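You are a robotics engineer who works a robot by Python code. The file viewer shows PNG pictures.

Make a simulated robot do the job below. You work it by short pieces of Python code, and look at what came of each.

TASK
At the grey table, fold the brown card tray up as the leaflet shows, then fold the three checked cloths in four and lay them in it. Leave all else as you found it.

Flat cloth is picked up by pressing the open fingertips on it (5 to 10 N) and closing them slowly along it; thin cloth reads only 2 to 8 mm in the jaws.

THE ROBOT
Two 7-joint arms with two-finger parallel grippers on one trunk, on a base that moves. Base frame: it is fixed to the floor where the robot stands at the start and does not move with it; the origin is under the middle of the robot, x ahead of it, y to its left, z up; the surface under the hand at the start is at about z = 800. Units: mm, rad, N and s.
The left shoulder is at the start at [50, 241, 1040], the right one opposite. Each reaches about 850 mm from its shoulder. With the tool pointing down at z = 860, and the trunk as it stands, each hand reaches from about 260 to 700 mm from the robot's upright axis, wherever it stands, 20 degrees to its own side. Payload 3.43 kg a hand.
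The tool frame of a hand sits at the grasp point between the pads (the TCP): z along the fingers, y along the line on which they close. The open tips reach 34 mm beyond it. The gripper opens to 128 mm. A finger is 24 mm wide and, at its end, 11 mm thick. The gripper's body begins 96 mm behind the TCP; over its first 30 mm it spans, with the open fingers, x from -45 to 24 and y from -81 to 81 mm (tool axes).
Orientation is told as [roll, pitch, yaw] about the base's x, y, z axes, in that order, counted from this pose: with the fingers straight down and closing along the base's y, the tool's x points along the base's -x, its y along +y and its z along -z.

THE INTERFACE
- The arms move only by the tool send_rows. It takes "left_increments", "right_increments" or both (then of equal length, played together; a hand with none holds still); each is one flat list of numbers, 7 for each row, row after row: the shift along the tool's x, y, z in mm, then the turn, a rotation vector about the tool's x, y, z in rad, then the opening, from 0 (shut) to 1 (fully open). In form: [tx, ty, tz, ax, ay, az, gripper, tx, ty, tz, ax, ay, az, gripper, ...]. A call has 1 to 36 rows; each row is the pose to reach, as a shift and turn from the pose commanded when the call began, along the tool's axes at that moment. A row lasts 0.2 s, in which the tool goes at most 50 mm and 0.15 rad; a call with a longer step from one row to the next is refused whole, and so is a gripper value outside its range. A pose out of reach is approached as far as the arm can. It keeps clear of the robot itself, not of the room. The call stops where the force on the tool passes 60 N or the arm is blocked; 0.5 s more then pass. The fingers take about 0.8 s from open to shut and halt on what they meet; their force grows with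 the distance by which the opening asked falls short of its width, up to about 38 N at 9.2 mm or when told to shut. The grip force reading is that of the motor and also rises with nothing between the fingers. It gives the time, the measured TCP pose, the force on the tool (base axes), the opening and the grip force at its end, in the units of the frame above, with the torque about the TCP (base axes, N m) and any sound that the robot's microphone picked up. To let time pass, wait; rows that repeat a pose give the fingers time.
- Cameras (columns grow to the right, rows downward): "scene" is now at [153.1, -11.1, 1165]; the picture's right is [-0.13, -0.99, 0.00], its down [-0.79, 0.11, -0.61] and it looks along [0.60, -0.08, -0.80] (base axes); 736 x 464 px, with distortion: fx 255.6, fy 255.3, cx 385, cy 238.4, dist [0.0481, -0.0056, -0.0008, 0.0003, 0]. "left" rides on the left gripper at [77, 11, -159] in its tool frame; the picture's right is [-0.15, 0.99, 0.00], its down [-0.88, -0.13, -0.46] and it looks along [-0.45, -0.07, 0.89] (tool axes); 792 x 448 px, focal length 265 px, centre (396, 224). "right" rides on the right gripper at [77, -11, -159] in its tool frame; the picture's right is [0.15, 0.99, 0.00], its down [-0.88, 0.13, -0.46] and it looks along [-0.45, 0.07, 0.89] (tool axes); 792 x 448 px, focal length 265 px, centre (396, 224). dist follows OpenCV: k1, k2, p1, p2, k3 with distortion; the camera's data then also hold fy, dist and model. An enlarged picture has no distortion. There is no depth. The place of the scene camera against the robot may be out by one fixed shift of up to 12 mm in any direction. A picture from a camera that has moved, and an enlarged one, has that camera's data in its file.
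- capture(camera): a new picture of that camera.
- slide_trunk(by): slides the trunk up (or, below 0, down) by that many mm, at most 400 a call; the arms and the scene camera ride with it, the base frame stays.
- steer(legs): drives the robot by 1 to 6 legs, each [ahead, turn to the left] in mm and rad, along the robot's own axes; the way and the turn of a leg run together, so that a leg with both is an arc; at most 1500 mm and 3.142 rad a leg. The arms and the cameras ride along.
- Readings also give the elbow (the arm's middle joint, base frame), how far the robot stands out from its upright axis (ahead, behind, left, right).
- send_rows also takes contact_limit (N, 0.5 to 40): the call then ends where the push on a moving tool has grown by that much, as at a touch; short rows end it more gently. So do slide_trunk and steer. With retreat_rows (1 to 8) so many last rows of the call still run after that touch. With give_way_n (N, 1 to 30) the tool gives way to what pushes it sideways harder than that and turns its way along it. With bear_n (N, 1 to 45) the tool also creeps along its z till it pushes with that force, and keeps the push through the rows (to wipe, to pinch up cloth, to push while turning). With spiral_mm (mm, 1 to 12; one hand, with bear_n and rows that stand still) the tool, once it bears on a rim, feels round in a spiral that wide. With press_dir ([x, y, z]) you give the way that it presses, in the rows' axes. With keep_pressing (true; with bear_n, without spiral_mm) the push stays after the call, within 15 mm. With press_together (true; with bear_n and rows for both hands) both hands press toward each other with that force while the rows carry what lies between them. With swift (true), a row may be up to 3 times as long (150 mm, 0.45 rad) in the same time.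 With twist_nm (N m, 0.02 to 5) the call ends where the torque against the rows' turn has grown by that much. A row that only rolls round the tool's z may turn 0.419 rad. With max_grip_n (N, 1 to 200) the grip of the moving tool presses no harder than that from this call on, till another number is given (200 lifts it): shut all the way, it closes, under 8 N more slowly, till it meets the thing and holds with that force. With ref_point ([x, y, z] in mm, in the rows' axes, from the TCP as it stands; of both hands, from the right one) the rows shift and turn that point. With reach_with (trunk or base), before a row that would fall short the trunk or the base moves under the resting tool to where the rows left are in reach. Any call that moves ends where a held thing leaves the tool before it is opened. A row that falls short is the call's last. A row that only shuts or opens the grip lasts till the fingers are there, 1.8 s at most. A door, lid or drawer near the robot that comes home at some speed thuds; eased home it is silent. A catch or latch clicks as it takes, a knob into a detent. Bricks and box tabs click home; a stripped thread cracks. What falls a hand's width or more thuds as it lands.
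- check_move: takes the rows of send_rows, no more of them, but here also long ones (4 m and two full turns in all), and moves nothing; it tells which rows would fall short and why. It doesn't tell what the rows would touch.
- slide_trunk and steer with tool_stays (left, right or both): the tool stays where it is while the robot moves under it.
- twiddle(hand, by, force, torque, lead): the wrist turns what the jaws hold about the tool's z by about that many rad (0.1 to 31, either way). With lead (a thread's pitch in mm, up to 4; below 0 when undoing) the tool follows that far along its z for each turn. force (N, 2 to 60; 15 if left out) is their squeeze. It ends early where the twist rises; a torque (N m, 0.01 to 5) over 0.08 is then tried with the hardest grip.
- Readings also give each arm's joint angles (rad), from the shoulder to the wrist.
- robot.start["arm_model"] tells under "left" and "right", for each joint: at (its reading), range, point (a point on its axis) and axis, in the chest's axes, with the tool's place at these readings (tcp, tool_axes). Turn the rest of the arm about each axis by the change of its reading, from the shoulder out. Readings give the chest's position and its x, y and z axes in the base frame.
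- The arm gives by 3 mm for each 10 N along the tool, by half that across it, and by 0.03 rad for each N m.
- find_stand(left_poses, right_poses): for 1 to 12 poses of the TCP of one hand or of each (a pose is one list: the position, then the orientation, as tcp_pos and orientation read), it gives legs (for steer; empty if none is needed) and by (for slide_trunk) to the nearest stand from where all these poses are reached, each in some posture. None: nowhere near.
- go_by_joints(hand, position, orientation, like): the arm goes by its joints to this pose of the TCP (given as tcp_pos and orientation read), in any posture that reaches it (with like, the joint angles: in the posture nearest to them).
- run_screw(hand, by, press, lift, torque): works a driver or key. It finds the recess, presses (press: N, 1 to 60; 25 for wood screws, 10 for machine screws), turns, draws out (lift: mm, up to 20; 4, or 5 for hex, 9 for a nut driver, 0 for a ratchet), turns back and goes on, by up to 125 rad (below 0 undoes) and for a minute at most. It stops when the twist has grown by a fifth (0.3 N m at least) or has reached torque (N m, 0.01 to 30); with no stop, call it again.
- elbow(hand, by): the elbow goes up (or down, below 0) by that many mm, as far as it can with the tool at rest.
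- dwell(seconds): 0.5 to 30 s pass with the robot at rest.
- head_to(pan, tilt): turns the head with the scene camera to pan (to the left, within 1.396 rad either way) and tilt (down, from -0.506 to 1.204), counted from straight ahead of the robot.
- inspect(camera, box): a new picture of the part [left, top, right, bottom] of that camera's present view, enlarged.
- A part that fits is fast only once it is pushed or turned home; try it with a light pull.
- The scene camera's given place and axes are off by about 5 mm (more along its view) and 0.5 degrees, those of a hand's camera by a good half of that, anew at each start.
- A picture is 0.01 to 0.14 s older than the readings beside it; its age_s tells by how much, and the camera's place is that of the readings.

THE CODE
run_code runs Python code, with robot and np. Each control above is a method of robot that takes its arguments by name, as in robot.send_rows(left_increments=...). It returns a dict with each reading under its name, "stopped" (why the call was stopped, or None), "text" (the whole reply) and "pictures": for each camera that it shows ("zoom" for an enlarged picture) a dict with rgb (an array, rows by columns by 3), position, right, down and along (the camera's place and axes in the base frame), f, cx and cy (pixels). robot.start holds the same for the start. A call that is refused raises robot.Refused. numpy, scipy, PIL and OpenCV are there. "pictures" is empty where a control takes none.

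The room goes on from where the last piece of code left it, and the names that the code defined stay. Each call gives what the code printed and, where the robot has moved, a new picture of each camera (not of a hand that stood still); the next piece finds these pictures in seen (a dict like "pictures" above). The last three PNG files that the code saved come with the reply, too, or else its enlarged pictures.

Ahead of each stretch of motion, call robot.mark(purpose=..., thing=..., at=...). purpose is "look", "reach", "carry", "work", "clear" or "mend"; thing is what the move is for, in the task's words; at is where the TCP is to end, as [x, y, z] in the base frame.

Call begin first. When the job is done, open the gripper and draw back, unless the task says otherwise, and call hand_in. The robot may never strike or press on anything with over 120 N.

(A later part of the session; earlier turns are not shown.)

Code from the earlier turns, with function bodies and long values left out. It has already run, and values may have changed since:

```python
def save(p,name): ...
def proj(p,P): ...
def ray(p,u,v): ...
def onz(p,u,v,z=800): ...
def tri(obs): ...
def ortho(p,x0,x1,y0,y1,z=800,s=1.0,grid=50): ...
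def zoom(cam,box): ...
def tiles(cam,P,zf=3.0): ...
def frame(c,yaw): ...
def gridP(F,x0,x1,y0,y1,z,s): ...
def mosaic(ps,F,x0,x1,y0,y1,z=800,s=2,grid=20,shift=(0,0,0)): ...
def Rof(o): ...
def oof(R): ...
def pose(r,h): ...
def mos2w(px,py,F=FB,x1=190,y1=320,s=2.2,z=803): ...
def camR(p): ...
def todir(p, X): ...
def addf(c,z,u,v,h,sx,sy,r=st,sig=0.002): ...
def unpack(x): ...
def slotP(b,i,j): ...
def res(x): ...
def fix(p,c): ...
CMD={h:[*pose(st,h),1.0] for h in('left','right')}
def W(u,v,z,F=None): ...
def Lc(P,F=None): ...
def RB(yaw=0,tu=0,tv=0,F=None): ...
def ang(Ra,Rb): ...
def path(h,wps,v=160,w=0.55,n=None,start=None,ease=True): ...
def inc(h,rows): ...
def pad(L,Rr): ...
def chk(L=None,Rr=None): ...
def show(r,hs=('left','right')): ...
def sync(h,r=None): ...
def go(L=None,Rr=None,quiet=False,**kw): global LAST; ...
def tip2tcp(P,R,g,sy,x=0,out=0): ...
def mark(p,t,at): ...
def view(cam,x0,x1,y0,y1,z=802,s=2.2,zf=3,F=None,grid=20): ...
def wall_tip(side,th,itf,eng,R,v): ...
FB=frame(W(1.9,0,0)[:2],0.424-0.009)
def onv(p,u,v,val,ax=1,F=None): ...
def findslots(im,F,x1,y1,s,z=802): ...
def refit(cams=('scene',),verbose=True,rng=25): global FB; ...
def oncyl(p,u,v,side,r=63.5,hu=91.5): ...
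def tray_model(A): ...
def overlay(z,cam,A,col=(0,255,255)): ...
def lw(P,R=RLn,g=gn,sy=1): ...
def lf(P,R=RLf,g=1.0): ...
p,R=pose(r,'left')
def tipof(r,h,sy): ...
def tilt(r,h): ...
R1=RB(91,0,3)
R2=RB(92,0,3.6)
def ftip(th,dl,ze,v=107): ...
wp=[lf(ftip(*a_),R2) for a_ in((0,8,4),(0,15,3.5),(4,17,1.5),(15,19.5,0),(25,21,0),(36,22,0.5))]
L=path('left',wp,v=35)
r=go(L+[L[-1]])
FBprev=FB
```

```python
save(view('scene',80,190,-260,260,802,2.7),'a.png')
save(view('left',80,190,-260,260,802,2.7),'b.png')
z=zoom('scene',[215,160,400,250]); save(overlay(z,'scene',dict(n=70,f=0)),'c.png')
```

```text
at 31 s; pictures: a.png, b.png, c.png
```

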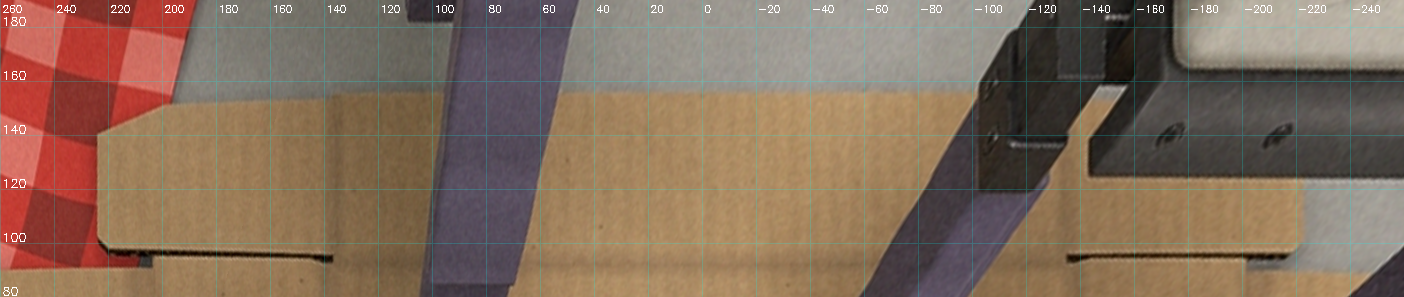

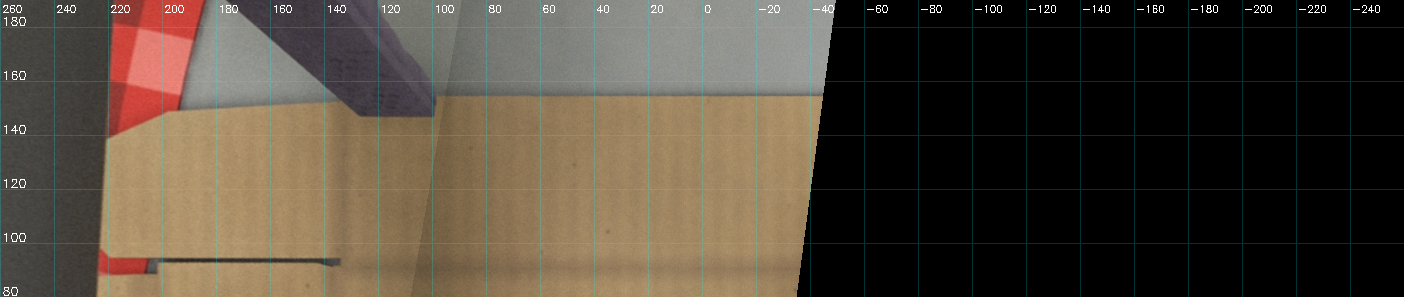

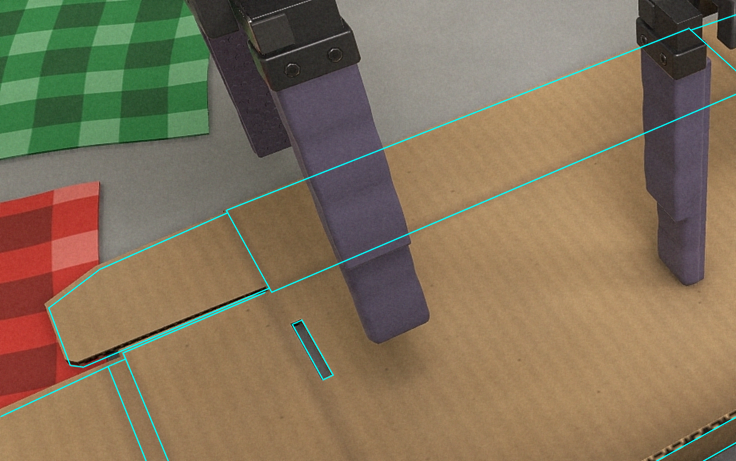

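```python
RH=RB(0); RLr=RB(90,-14,36)
sync('right')
Rr=path('right',[(W(-10,-100,870),RH,1),(W(-55,-100,902),RH,1),(W(-113,-100,903),RH,1),(W(-114,-100,897),RH,1)],v=140)
L=path('left',[lf(W(165,112,845),RB(90,-6,18)),lf(W(178,116,832),RLr)],n=len(Rr))
mark('mend','brown card tray: tip it by the near wall to get under the far wall',W(-136,-100,881))
chk(L,Rr)
r=go(L,Rr)
refit(('scene','right'))
z=zoom('scene',[330,150,530,300]); save(overlay(z,'scene',dict(n=70,f=0)),'c.png')
print(tipof(r,'right',1))
```

```text
every row is in reach
left pos [536.8 143.2 896.6] loc [145.6 125.  896.6] err [ 0.   0.9 -0. ] 0.012 F [ 2.2 -2.4 -4. ] T [-0.04, 0.75, -0.32] w 128.1 g 0.1 q [1.784, 0.354, -1.988, 0.733, -0.56, 1.751, -0.677]
right pos [ 399.9 -169.4  884.2] loc [-112.8  -97.9  884.2] err [  0.1   2.4 -12.8] 0.023 F [0.5 0.2 1.4] T [-0.1, 0.06, 0.06] w 128.1 g 0.1 q [1.957, 0.761, -1.765, 1.986, -1.285, 1.534, -2.372]
stopped: None | left joints allow a turn about the tool's z of: [2.443, -3.84] / right joints allow a turn about the tool's z of: [5.585, -0.524] t 33.0
scene 44.1 132.7 35.3
scene -53.3 136.6 35.7
right -64.0 -127.6 35.7
shift [-9.98   2.564] turn -0.04049851016267874 -> [449.304 -34.418   0.   ] 23.258355330571977
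[-99.993 -39.967 850.2  ]
at 33 s; pictures: scene, right, left, c.png
```

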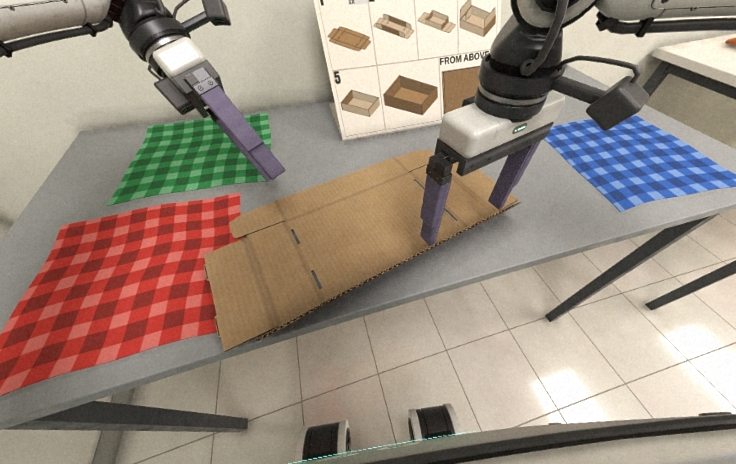

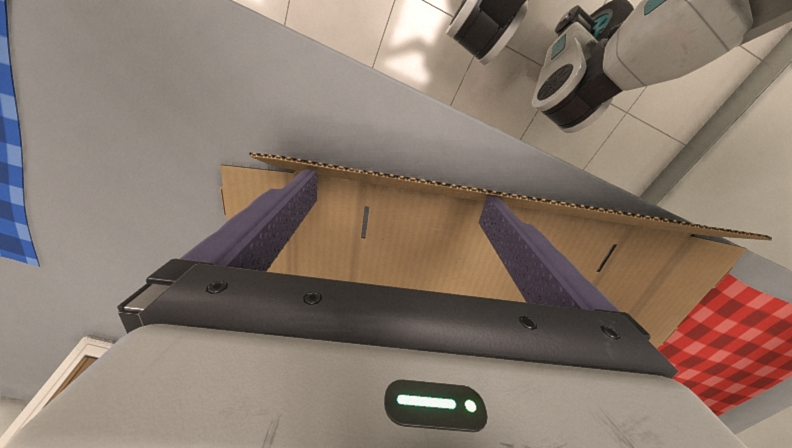

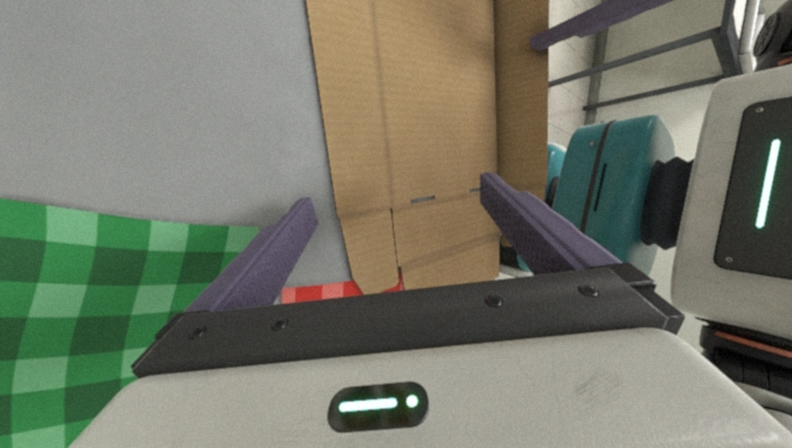

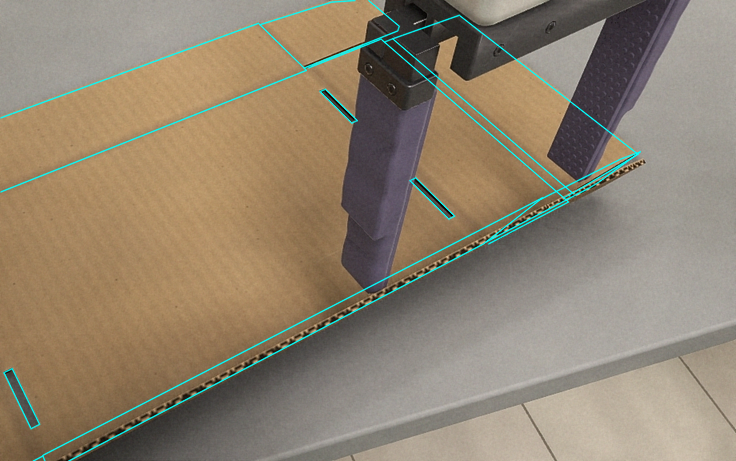

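```python
save(zoom('scene',[400,0,510,70]),'a.png')
sync('right'); RH=RB(0)
def rtop(th): t=np.radians(th); return (W(-91.5-63.5*np.cos(t),-103,802.3+63.5*np.sin(t)+34),RH,1)
Rr=path('right',[(W(-102,-103,897),RH,1),(W(-116,-103,899),RH,1),rtop(67),rtop(56),rtop(44)],v=45)
r=go(None,Rr+[Rr[-1]])
z=zoom('left',[200,0,600,320]); save(z,'c.png')
```

```text
right pos [ 363.1 -183.6  880.9] loc [-138.1 -103.   880.9] err [-0.8 -0.4  0.5] 0.006 F [-0.1 -0.6  3.7] T [0.29, 0.43, 0.1] w 128.1 g 0.0 q [1.967, 0.86, -1.751, 2.14, -1.285, 1.536, -2.3]
stopped: None | right joints allow a turn about the tool's z of: [5.585, -0.698] t 34.9
at 35 s; pictures: scene, right, a.png, c.png
```

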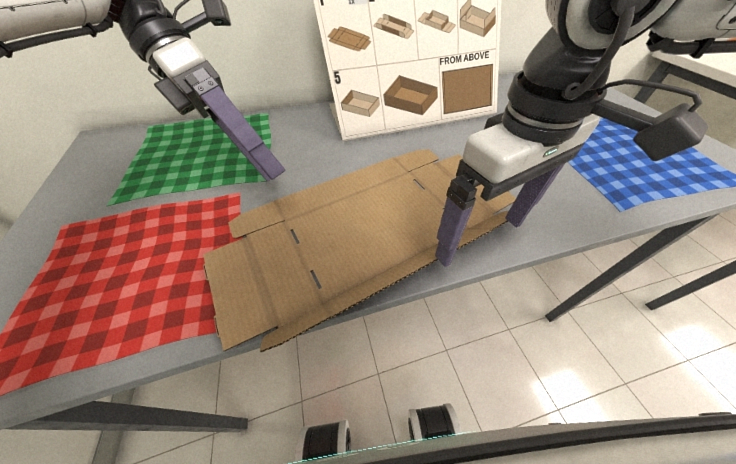

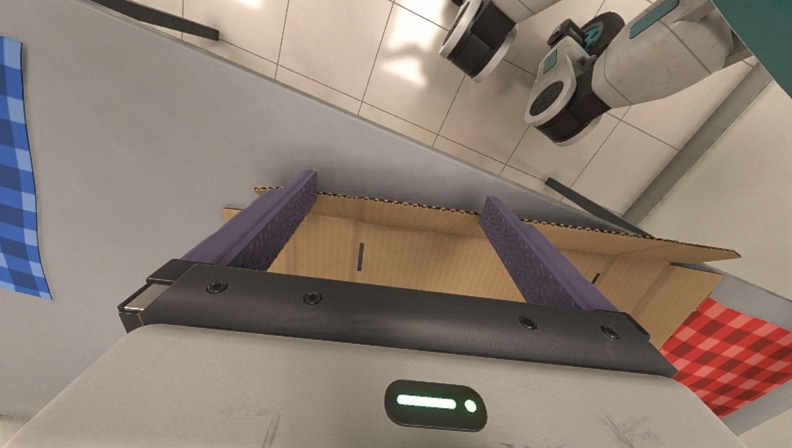

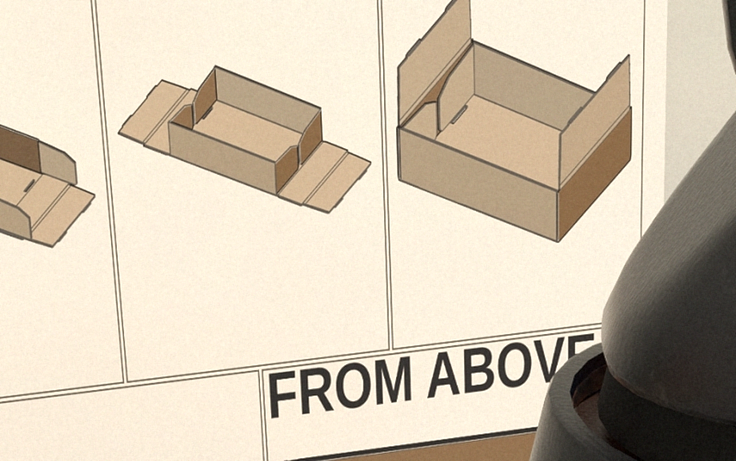

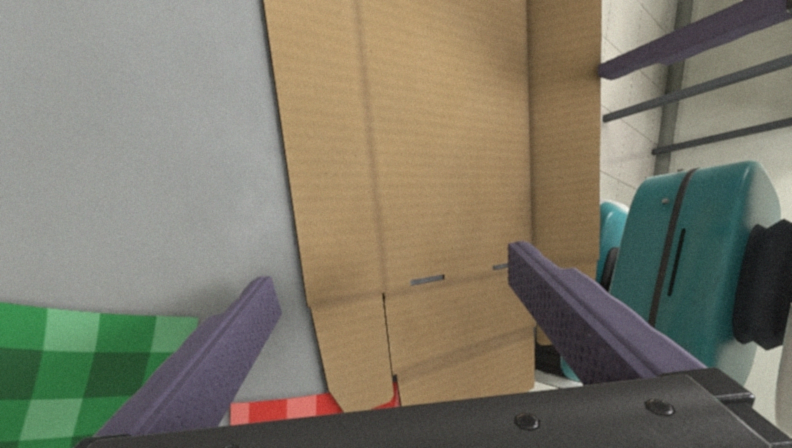

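```python
z=zoom('left',[200,0,600,320]); save(overlay(z,'left',dict(n=45)),'b.png')
Rr=path('right',[rtop(32),rtop(18)],v=40)
r=go(None,Rr+[Rr[-1]])
z=zoom('left',[200,0,600,320]); save(overlay(z,'left',dict(n=18)),'c.png')
```

```text
right pos [ 350.7 -189.2  856. ] loc [-151.7 -103.3  856. ] err [ 0.3 -0.2  0.1] 0.004 F [-0.2 -0.8  2.6] T [0.09, 0.16, 0.02] w 128.1 g 0.1 q [1.957, 0.892, -1.808, 2.208, -1.335, 1.485, -2.271]
stopped: None | right joints allow a turn about the tool's z of: [5.411, -0.698] t 36.3
at 36 s; pictures: scene, right, b.png, c.png
```

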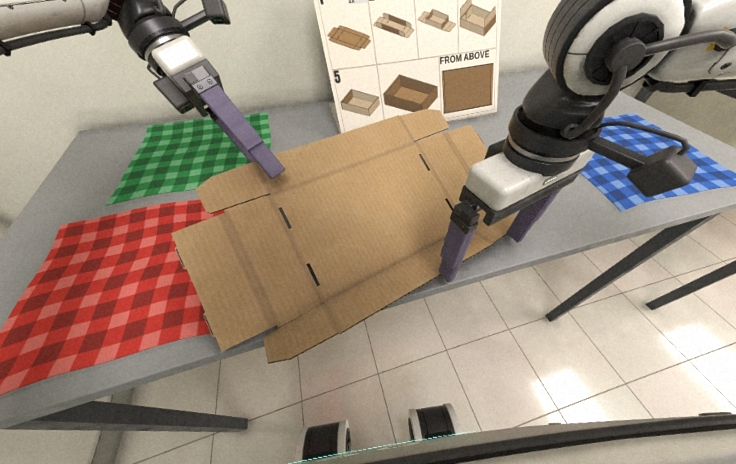

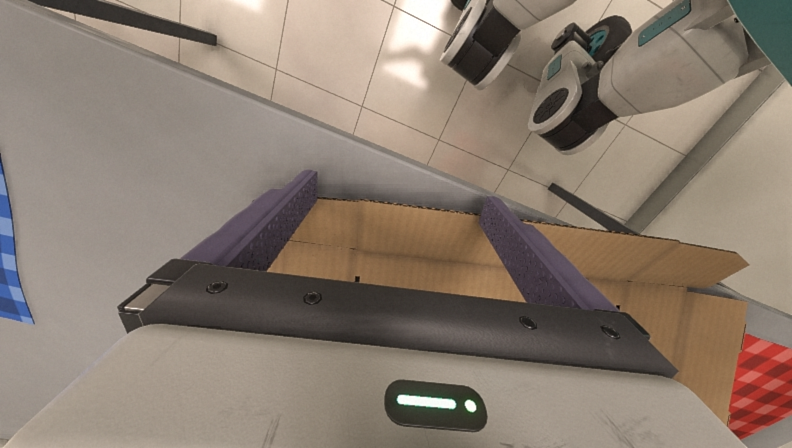

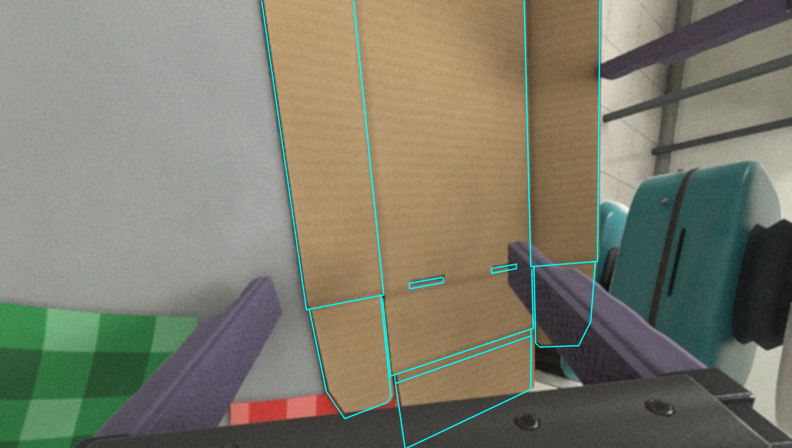

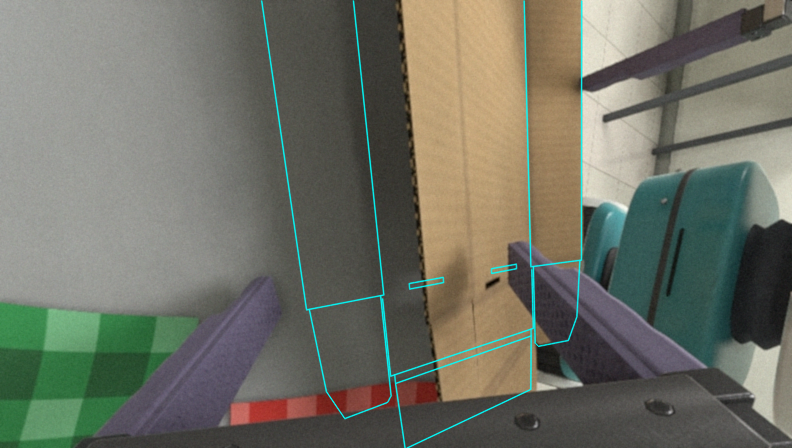

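```python
L=path('left',[lf(W(150,116,818),RLr),lf(W(128,116,813),RLr)],v=90)
mark('reach','brown card tray: under the far long wall',L[-1][0])
chk(L); r=go(L)
mark('work','brown card tray: press the floor down, folding the far long wall',W(8,-58,836))
Rr=path('right',[rtop(35),rtop(55),(W(-112,-100,908),RH,1),(W(-60,-80,912),RH,1),(W(0,-60,885),RH,1),(W(6,-58,864),RH,1)],v=110)
chk(None,Rr); r=go(None,Rr)
z=zoom('left',[200,0,600,320]); save(overlay(z,'left',dict(n=65)),'c.png')
```

```text
every row is in reach
left pos [487.6 115.6 877.8] loc [ 94.4 122.7 877.8] err [-0.4 -0.4  0.2] 0.011 F [ 1.2  0.6 -3.9] T [-0.37, 0.61, -0.18] w 128.1 g 0.1 q [1.848, 0.49, -2.019, 1.15, -0.553, 1.517, -0.541]
stopped: None | left joints allow a turn about the tool's z of: [2.618, -3.84] t 37.7
every row is in reach
right pos [477.3 -85.6 863.8] loc [  5.5 -58.1 863.8] err [-0.4 -0.3 -0.2] 0.005 F [ 0.5 -0.9  1. ] T [-0.06, 0.13, 0.07] w 128.1 g 0.1 q [1.857, 0.41, -1.768, 1.573, -1.307, 1.496, -2.423]
stopped: None | right joints allow a turn about the tool's z of: [5.76, -0.524] t 40.2
at 40 s; pictures: scene, right, left, c.png
```

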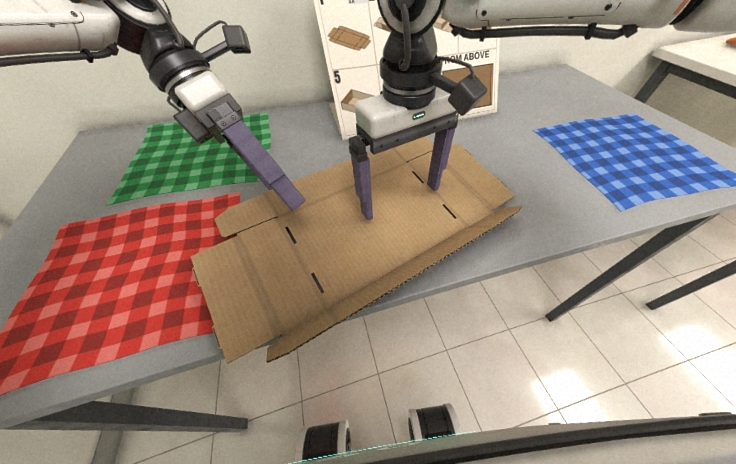

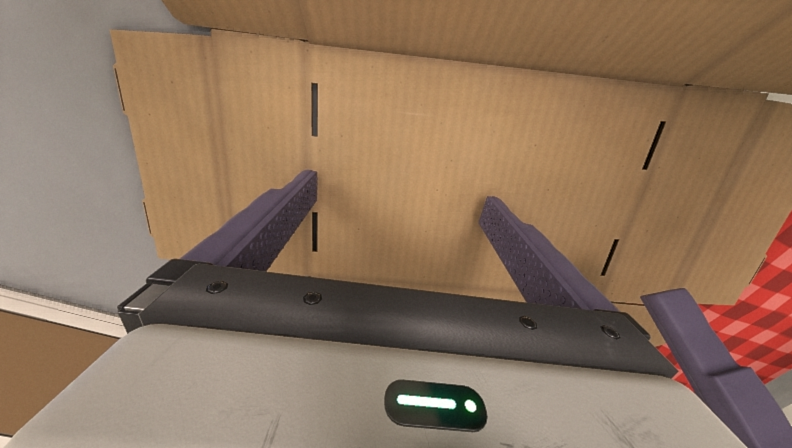

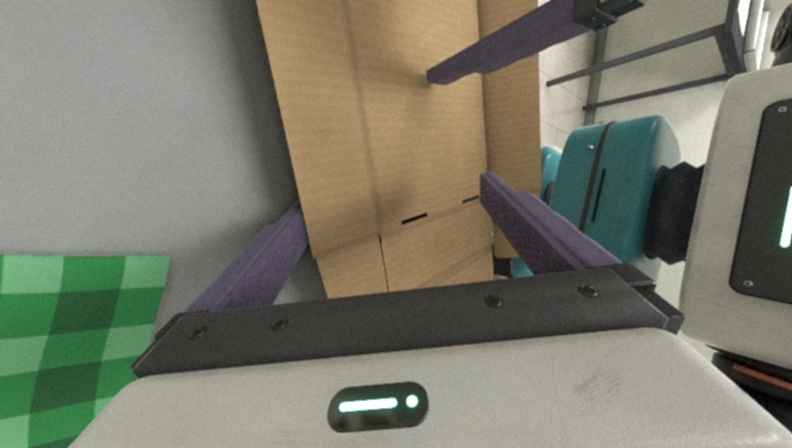

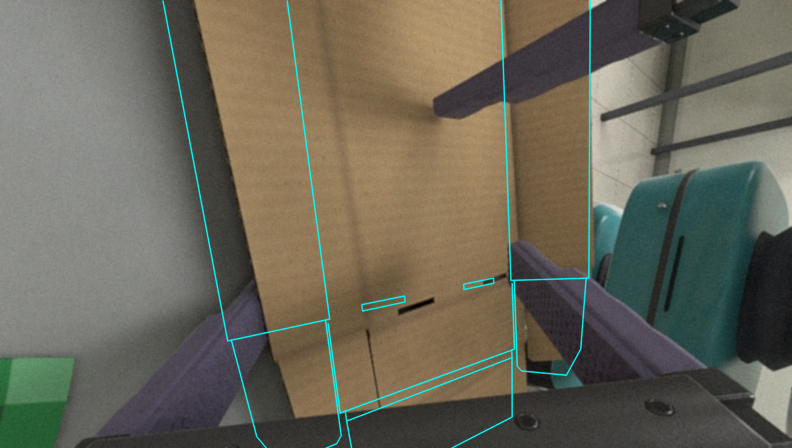

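```python
Rr=path('right',[(W(2,-58,850),RH,1),(W(2,-58,828),RH,1)],n=7)
L=[tuple(CMD['left'])]*3+path('left',[lf(W(116,116,815),RLr)],n=4)
r=go(L+[L[-1]],Rr+[Rr[-1]])
FBprev=FB; refit(('scene','right'),rng=35)
print(tipof(r,'left',-1))
z=zoom('left',[200,0,600,320]); save(overlay(z,'left',dict(n=60,f=35)),'c.png')
```

```text
left pos [478.1 113.8 877.1] loc [ 85.  124.8 877.1] err [ 1.2  2.6 -2.5] 0.018 F [ 5.   2.5 -9.7] T [-0.37, 0.74, -0.03] w 128.1 g 0.1 q [1.859, 0.511, -2.021, 1.211, -0.56, 1.485, -0.51]
right pos [473.  -85.7 836.3] loc [  1.5 -56.5 836.3] err [-1.   1.2  8.3] 0.008 F [-3.7  0.6 18.4] T [-0.18, 0.31, 0.24] w 127.8 g 0.0 q [1.82, 0.419, -1.806, 1.606, -1.344, 1.435, -2.41]
stopped: None | left joints allow a turn about the tool's z of: [2.618, -3.665] / right joints allow a turn about the tool's z of: [5.76, -0.524] t 41.9
scene 34.0 139.7 35.3
scene -62.9 133.3 35.3
right 51.2 -124.2 35.3
right -45.7 -130.7 36.0
shift [-5.824  4.539] turn 0.06526448244817852 -> [442.161 -32.548   0.   ] 26.997734726958242
[131.293 105.958 812.458]
at 42 s; pictures: scene, right, left, c.png
```

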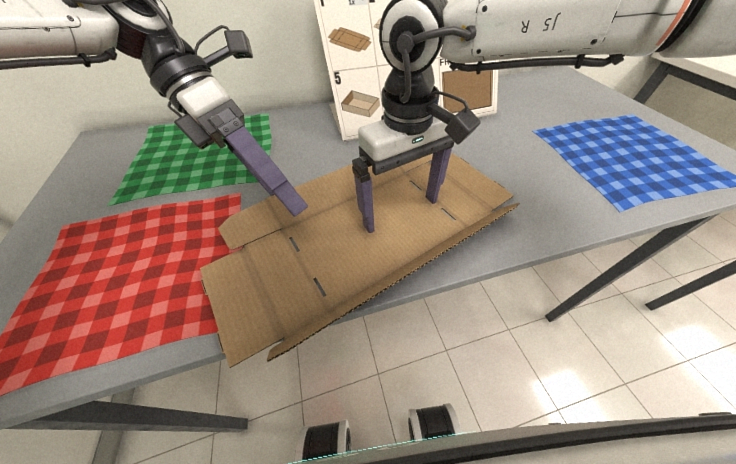

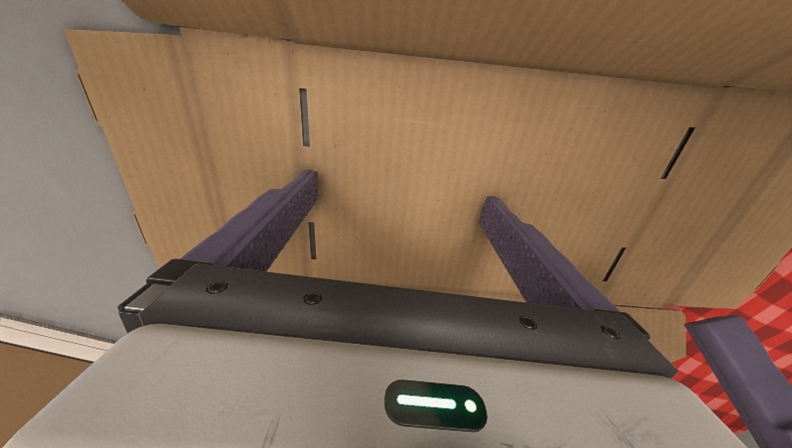

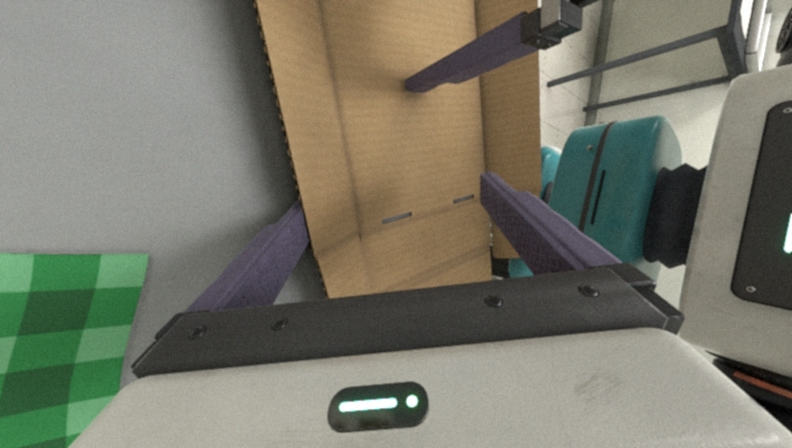

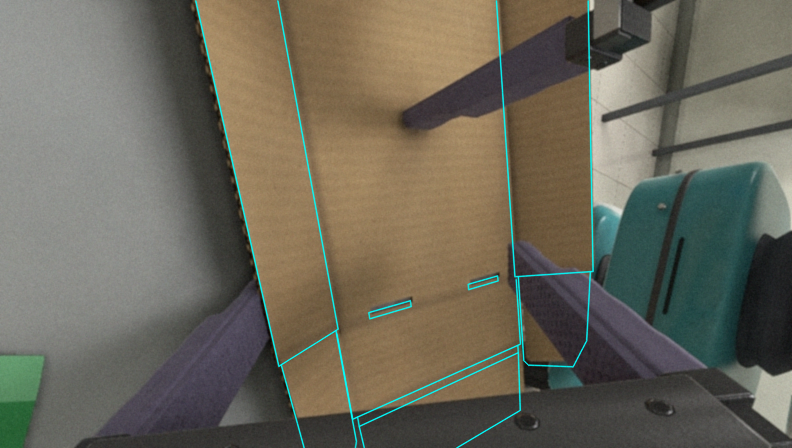

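```python
def Rr_(tv,tu=-14): return RB(90,tu,tv)
wp=[lf(W(u,108,z),Rr_(tv)) for u,z,tv in((125,830,35),(114,842,32),(91,850,27),(70,847,23),(57,838,20),(50,830,18))]
mark('work','brown card tray: fold the far long wall up',wp[-1][0])
L=path('left',wp,v=55); chk(L)
r=go(L+[L[-1]]); show(r,['right'])
refit(('scene','right'))
z=zoom('left',[200,0,600,320]); save(overlay(z,'left',dict(n=60,f=140)),'b.png')
wp=[lf(W(u,108,z),Rr_(tv)) for u,z,tv in((70,848,16),(94,855,12),(118,852,8),(130,852,6))]
L=path('left',wp,v=80)
r=go(L)
z=zoom('left',[200,0,600,320]); save(overlay(z,'left',dict(n=60,f=68)),'c.png')
```

```text
every row is in reach
left pos [389.9  68.9 886.7] loc [ -0.5 114.1 886.7] err [ 1.5 -1.6  5.4] 0.019 F [ 2.5 -0.9  4.5] T [0.1, -0.2, 0.05] w 128.1 g 0.1 q [2.164, 0.599, -2.1, 1.888, -0.812, 1.049, -0.084]
stopped: None | left joints allow a turn about the tool's z of: [3.142, -3.491] t 44.6
right pos [472.8 -86.2 836.2] loc [  2.9 -61.7 836.2] err [-1.2  0.7  8.2] 0.018 F [-3.7  0.2 16.4] T [-0.16, 0.13, 0.52] w 127.8 g 0.1 q [1.819, 0.417, -1.806, 1.606, -1.346, 1.435, -2.421]
stopped: None | left joints allow a turn about the tool's z of: [3.142, -3.491] t 44.6
scene 33.1 133.7 35.7
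scene -64.6 127.4 35.7
right 49.3 -130.3 34.7
right -47.7 -136.6 36.7
shift [-7.449 -1.439] turn 0.0628530888002032 -> [436.177 -37.211   0.   ] 30.598951444570872
left pos [436.6  97.4 892.5] loc [ 68.9 115.7 892.5] err [-0.1 -0.7  0.9] 0.017 F [-0.  -0.2 -2.5] T [-0.1, 0.2, -0.04] w 128.1 g 0.0 q [2.255, 0.581, -2.175, 1.864, -0.944, 1.023, -0.028]
stopped: None | left joints allow a turn about the tool's z of: [3.142, -3.316] t 46.1
at 46 s; pictures: scene, left, b.png, c.png
```

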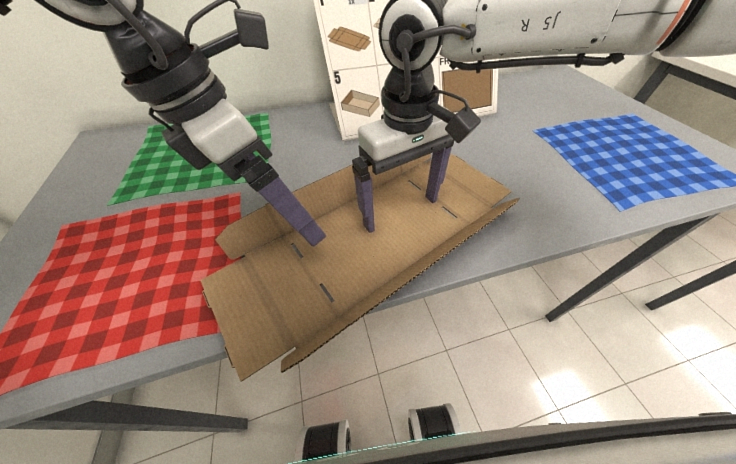

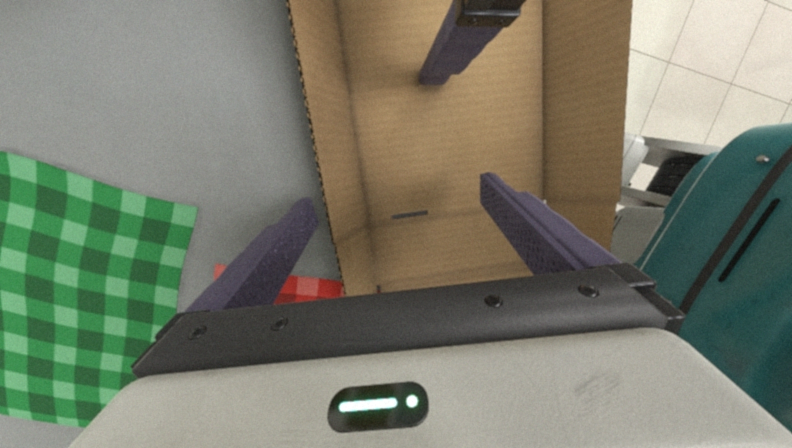

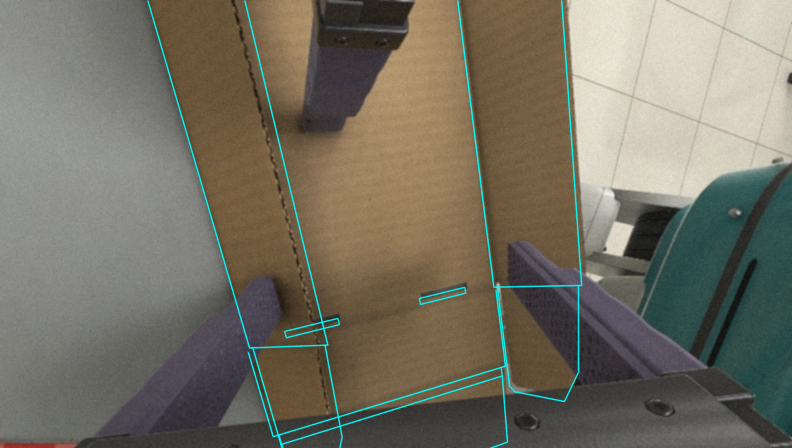

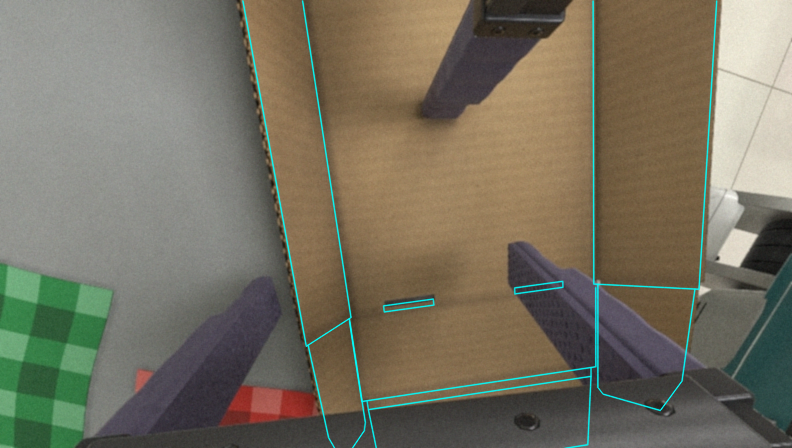

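```python
def ct(P,R,g=0.0,x=0): return (np.asarray(P)-R@np.array([x,0,34.]),R,g)
def eararc(side,end,a,hu,r=62,z=835):
    t=np.radians(a); return W(side*(hu-r*np.sin(t)),end*(135.5+r*np.cos(t)),z)
E1=RB(90,-20,0); E2=RB(90,-22,18)
wpA=[ct(W(118,165,885),RB(90,-17,3),.45),ct(W(138,190,862),E1,0),ct(W(136,192,838),E1,0)]
wpB=[ct(eararc(1,1,a_,100),E1) for a_ in(0,30,60,90,110,126)]
wpC=[ct(eararc(1,1,a_,100),E1) for a_ in(95,)]+[ct(W(32,185,836),RB(90,-20,5)),ct(W(-40,235,836),RB(90,-21,12)),ct(W(-115,246,836),E2),ct(W(-152,205,836),E2)]
wpD=[ct(eararc(-1,1,a_,104),E2) for a_ in(-10,30,60,90,110,126)]
for w_ in (wpA+wpB, wpA+wpB+wpC+wpD): chk([w for w in w_])
E3=RB(90,-35,18)
chk([ct(W(-74,285,830),E3),ct(W(-74,262,785),E3),ct(W(-70,215,880),E3),ct(W(-60,110,905),E3)])
```

```text
every row is in reach
left hand would fall short: row 13, 14, 15 (row 13: joint 4 at its end (1 is at the shoulder); short by 66.0 mm and 0.087 rad; another posture of the arm reaches the last pose; with reach_with the robot looks for a place from which the rows are in reach)
left hand would fall short: row 1, 2, 3 (row 1: joint 4 at its end (1 is at the shoulder); short by 67.0 mm and 0.122 rad; another posture of the arm reaches the last pose; with reach_with the robot looks for a place from which the rows are in reach)
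at 46 s; pictures: scene
```

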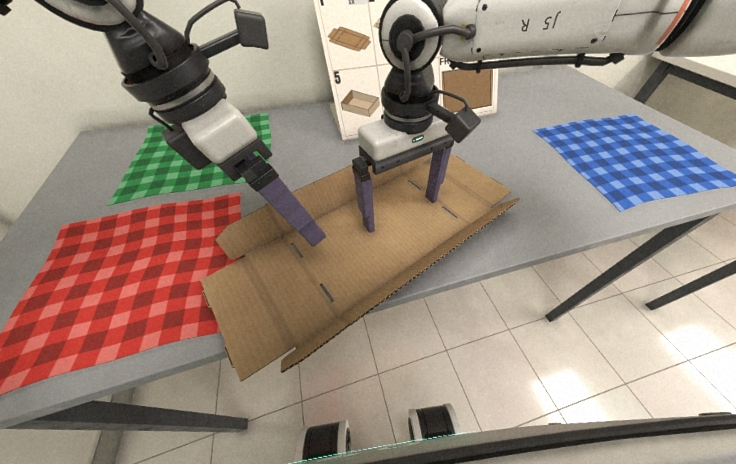

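```python
mark('reach','brown card tray: room for the left ears',CMD['left'][0])
r=robot.steer(legs=[[-90,0]],tool_stays='both'); LAST=r; show(r); print(r['robot x, y, heading'],r['chest position'])
refit(('scene','right'))
```

```text
left pos [438.3  97.3 892.4] loc [ 70.3 114.7 892.4] err [ 1.6 -0.8  0.8] 0.016 F [-0.2  0.6 -2.5] T [-0.26, 0.07, -0.2] w 128.1 g 0.0 q [2.087, 0.454, -2.112, 1.452, -0.899, 1.148, -0.244]
right pos [474.2 -86.1 836.2] loc [  7.8 -61.4 836.2] err [0.2 0.8 8.2] 0.009 F [-5.9  2.7 16.3] T [-0.45, -0.08, 0.09] w 127.8 g 0.0 q [1.749, 0.246, -1.785, 1.122, -1.339, 1.497, -2.707]
stopped: None |  t 48.5
[-89.0, -0.5, -0.001] [-89.1, 0.1, 1039.9]
scene -46.9 131.7 34.7
right 49.1 -133.0 35.3
right -47.8 -132.5 36.0
shift [ 1.211 -0.577] turn -0.0042897876691023965 -> [437.513 -37.091   0.   ] 30.35316471612404
at 49 s; pictures: scene, 307_zoom.png, 308_zoom.png, 309_zoom.png
```

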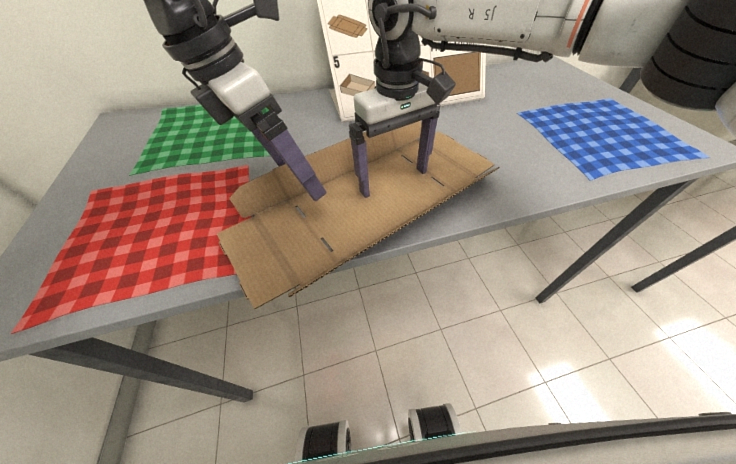

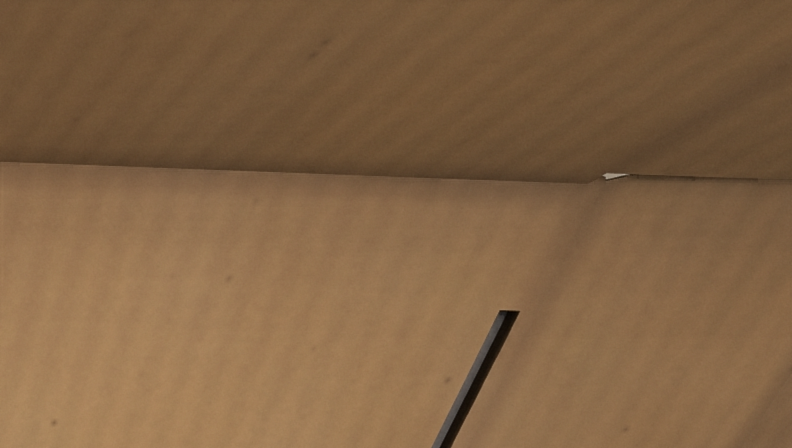

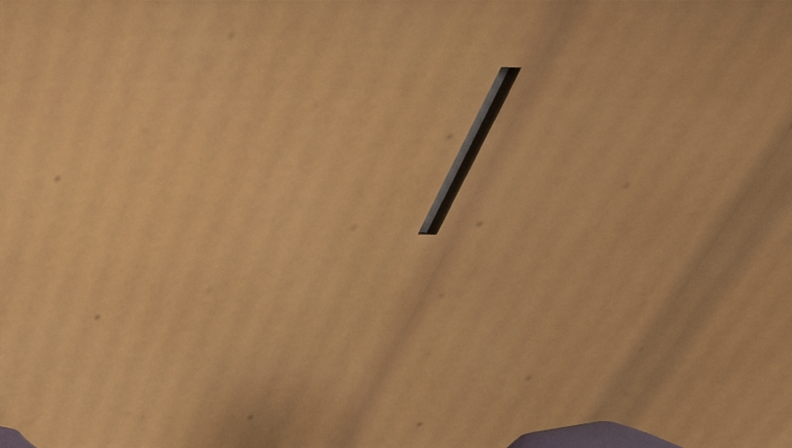

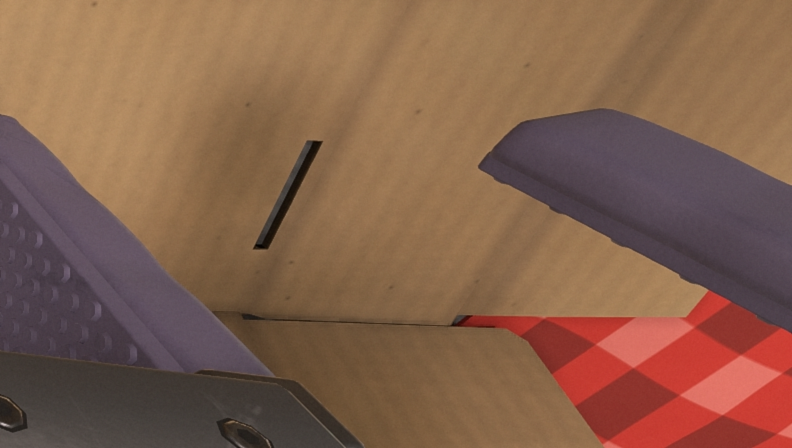

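```python
E1=RB(90,-20,0); E2=RB(90,-22,18)
wpA=[ct(W(85,128,882),RB(90,-16,5),.8),ct(W(118,165,885),RB(90,-18,3),.1),ct(W(139,190,866),E1,0),ct(W(137,192,838),E1,0)]
wpB=[ct(eararc(1,1,a_,100),E1) for a_ in(0,30,60,90,110,124)]
mark('work','brown card tray: fold the far left ear in',wpB[-1][0])
L=path('left',wpA+wpB,v=95); chk(L)
r=go(L)
z=zoom('scene',[200,130,400,290]); save(overlay(z,'scene',dict(n=58,f=60,fL=138)),'a.png')
z=robot.capture(camera='right')['pictures']['right']; save(overlay(z,'right',dict(n=58,f=60,fL=138)),'b.png')
```

```text
every row is in reach
left pos [424.7  83.  867.3] loc [ 49.6 110.1 867.3] err [ 2.1 -1.5  0.4] 0.016 F [-0.5  2.3 -2.9] T [-0.37, 0.09, -0.09] w 0.0 g 30.0 q [2.065, 0.534, -2.082, 1.688, -1.141, 0.96, -0.052]
stopped: None | left joints allow a turn about the tool's z of: [2.967, -3.316] t 52.6
at 53 s; pictures: scene, left, a.png, b.png
```

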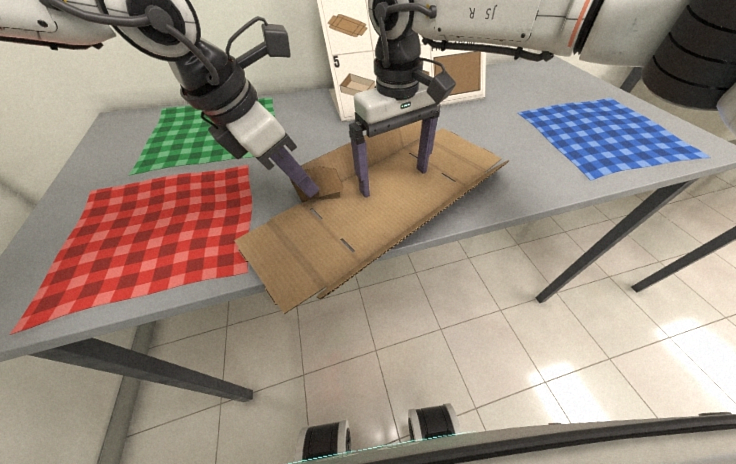

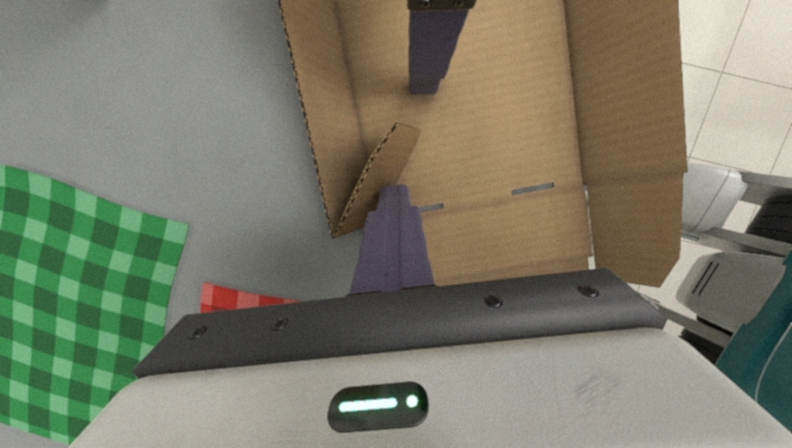

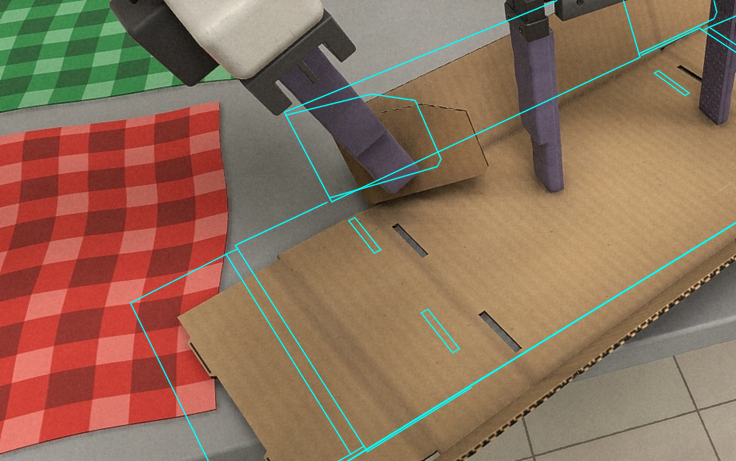

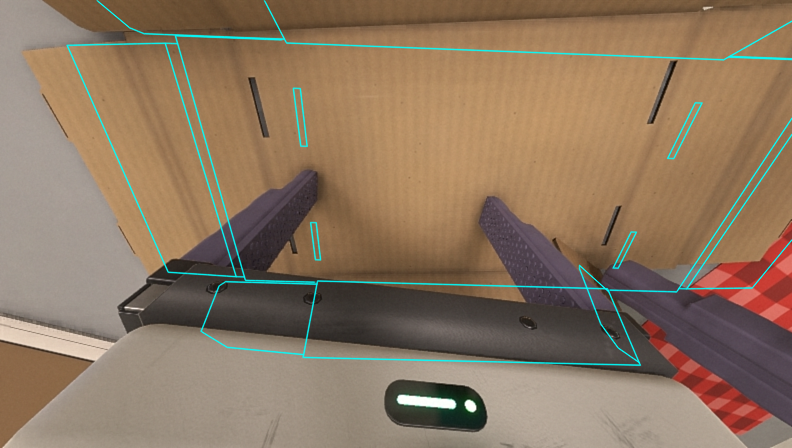

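```python
show(LAST,['right'])
def slotfit(obs):
    """obs: (picture, cam, u, v, su, sv) slot centres picked by eye"""
    global FB
    A=np.array([(48.7*su,132.2*sv) for *_,su,sv in obs]); B=np.array([onz(fix(p,c),u,v,802)[:2] for p,c,u,v,_,_ in obs])
    a=A-A.mean(0);b_=B-B.mean(0); th=np.arctan2((a[:,0]*b_[:,1]-a[:,1]*b_[:,0]).sum(),(a*b_).sum())
    Rm=np.array([[np.cos(th),-np.sin(th)],[np.sin(th),np.cos(th)]]); t=B.mean(0)-Rm@A.mean(0); FB=frame(t,th); print(t,np.degrees(th),np.abs(A@Rm.T+t-B).max())
FBprev=FB
slotfit([(z,'right',259,107,-1,-1),(z,'right',661,93,-1,1),(z,'right',611,226,1,1)])
refit(('scene','right','left'))
z=zoom('scene',[200,130,400,290]); save(overlay(z,'scene',dict(n=58,f=70,fL=138)),'a.png')
z=robot.capture(camera='left')['pictures']['left']; save(overlay(z,'left',dict(n=58,f=70,fL=138)),'b.png')
print(Lc(pose(LAST,'right')[0]),tipof(LAST,'left',1))
```

```text
right pos [475.  -86.2 836.3] loc [  7.5 -61.3 836.3] err [1.  0.7 8.3] 0.009 F [0.1 0.  3. ] T [-0.11, 0.08, 0.04] w 127.8 g 0.0 q [1.751, 0.248, -1.785, 1.124, -1.34, 1.497, -2.705]
stopped: None | left joints allow a turn about the tool's z of: [2.967, -3.316] t 52.6
[436.902 -64.671] 34.01328376612269 0.5429095848990926
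scene 49.0 131.9 35.0
scene -48.5 131.7 34.7
right -47.8 -132.3 36.3
left -49.5 128.8 36.0
shift [ 0.438 -0.983] turn 0.00441374747869804 -> [437.815 -65.241   0.   ] 34.2661728684886
[ 18.93  -38.257 836.3  ] [ 71.279 118.615 835.25 ]
at 53 s; pictures: a.png, b.png
```

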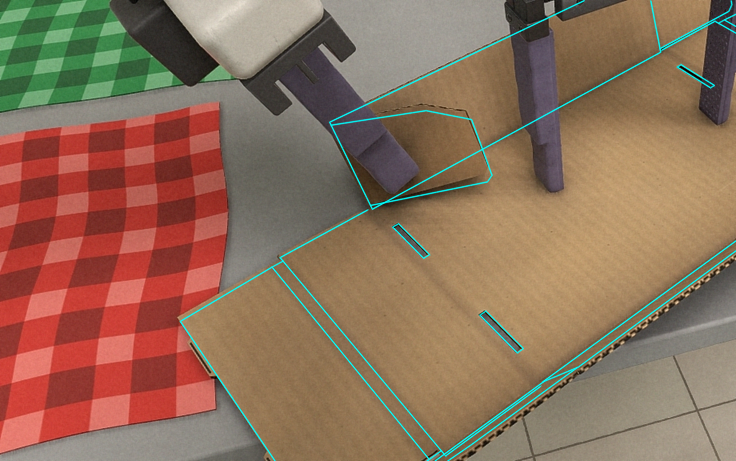

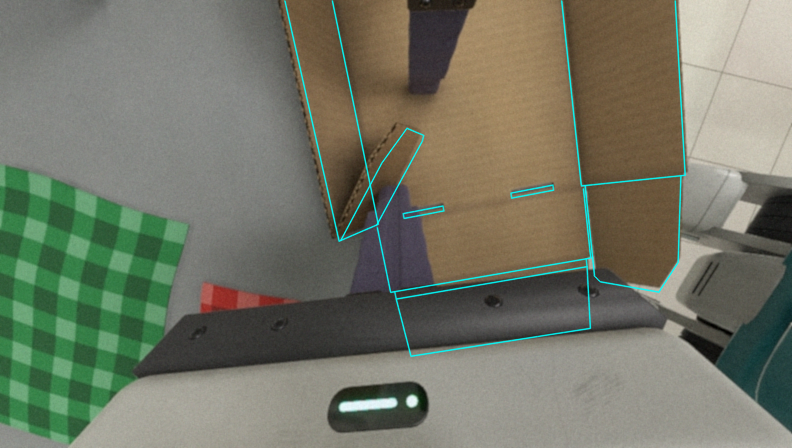

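```python
sync('right'); sync('left')
E1=RB(90,-20,0); E2=RB(90,-22,18)
wpC=[ct(W(50,142,836),E1),ct(W(32,190,836),RB(90,-20,5)),ct(W(-40,238,836),RB(90,-21,12)),ct(W(-115,248,836),E2),ct(W(-153,208,836),E2)]
wpD=[ct(eararc(-1,1,a_,103),E2) for a_ in(-10,30,60,90,108,122)]
mark('work','brown card tray: fold the near left ear in',wpD[-1][0])
L=path('left',wpC+wpD,v=100)
p,R,g=CMD['right']; Rr=path('right',[(p-[0,0,6.5],R,g)],n=3)
chk(L,Rr)
r=go(L,Rr)
refit(('scene','right','left'))
z=zoom('scene',[200,130,400,290]); save(overlay(z,'scene',dict(n=58,f=68,fL=68,nL=138)),'a.png')
z=robot.capture(camera='right')['pictures']['right']; save(overlay(z,'right',dict(n=58,f=68,fL=68,nL=138)),'b.png')
```

```text
every row is in reach
left pos [340.    7.  865.8] loc [-40.2 114.8 865.8] err [ 0.8 -0.2  0.8] 0.009 F [ 2.2  0.7 -2.5] T [-0.19, 0.32, -0.1] w 0.0 g 29.6 q [2.009, 0.522, -2.009, 1.831, -0.976, 0.848, 0.136]
right pos [475.3 -86.2 836.2] loc [ 19.2 -38.4 836.2] err [0.3 0.  6.4] 0.004 F [-1.1 -1.1 13.2] T [-0.06, 0.13, -0.01] w 127.8 g 0.0 q [1.747, 0.248, -1.784, 1.124, -1.342, 1.494, -2.705]
stopped: None | left joints allow a turn about the tool's z of: [3.316, -3.491] / right joints allow a turn about the tool's z of: [5.934, -0.175] t 58.1
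scene -44.2 131.6 35.0
right -48.7 -132.5 36.3
left 52.9 126.8 36.3
shift [ 1.982 -2.435] turn -0.020572463015305957 -> [440.825 -66.137   0.   ] 33.08745756352259
at 58 s; pictures: scene, left, a.png, b.png
```

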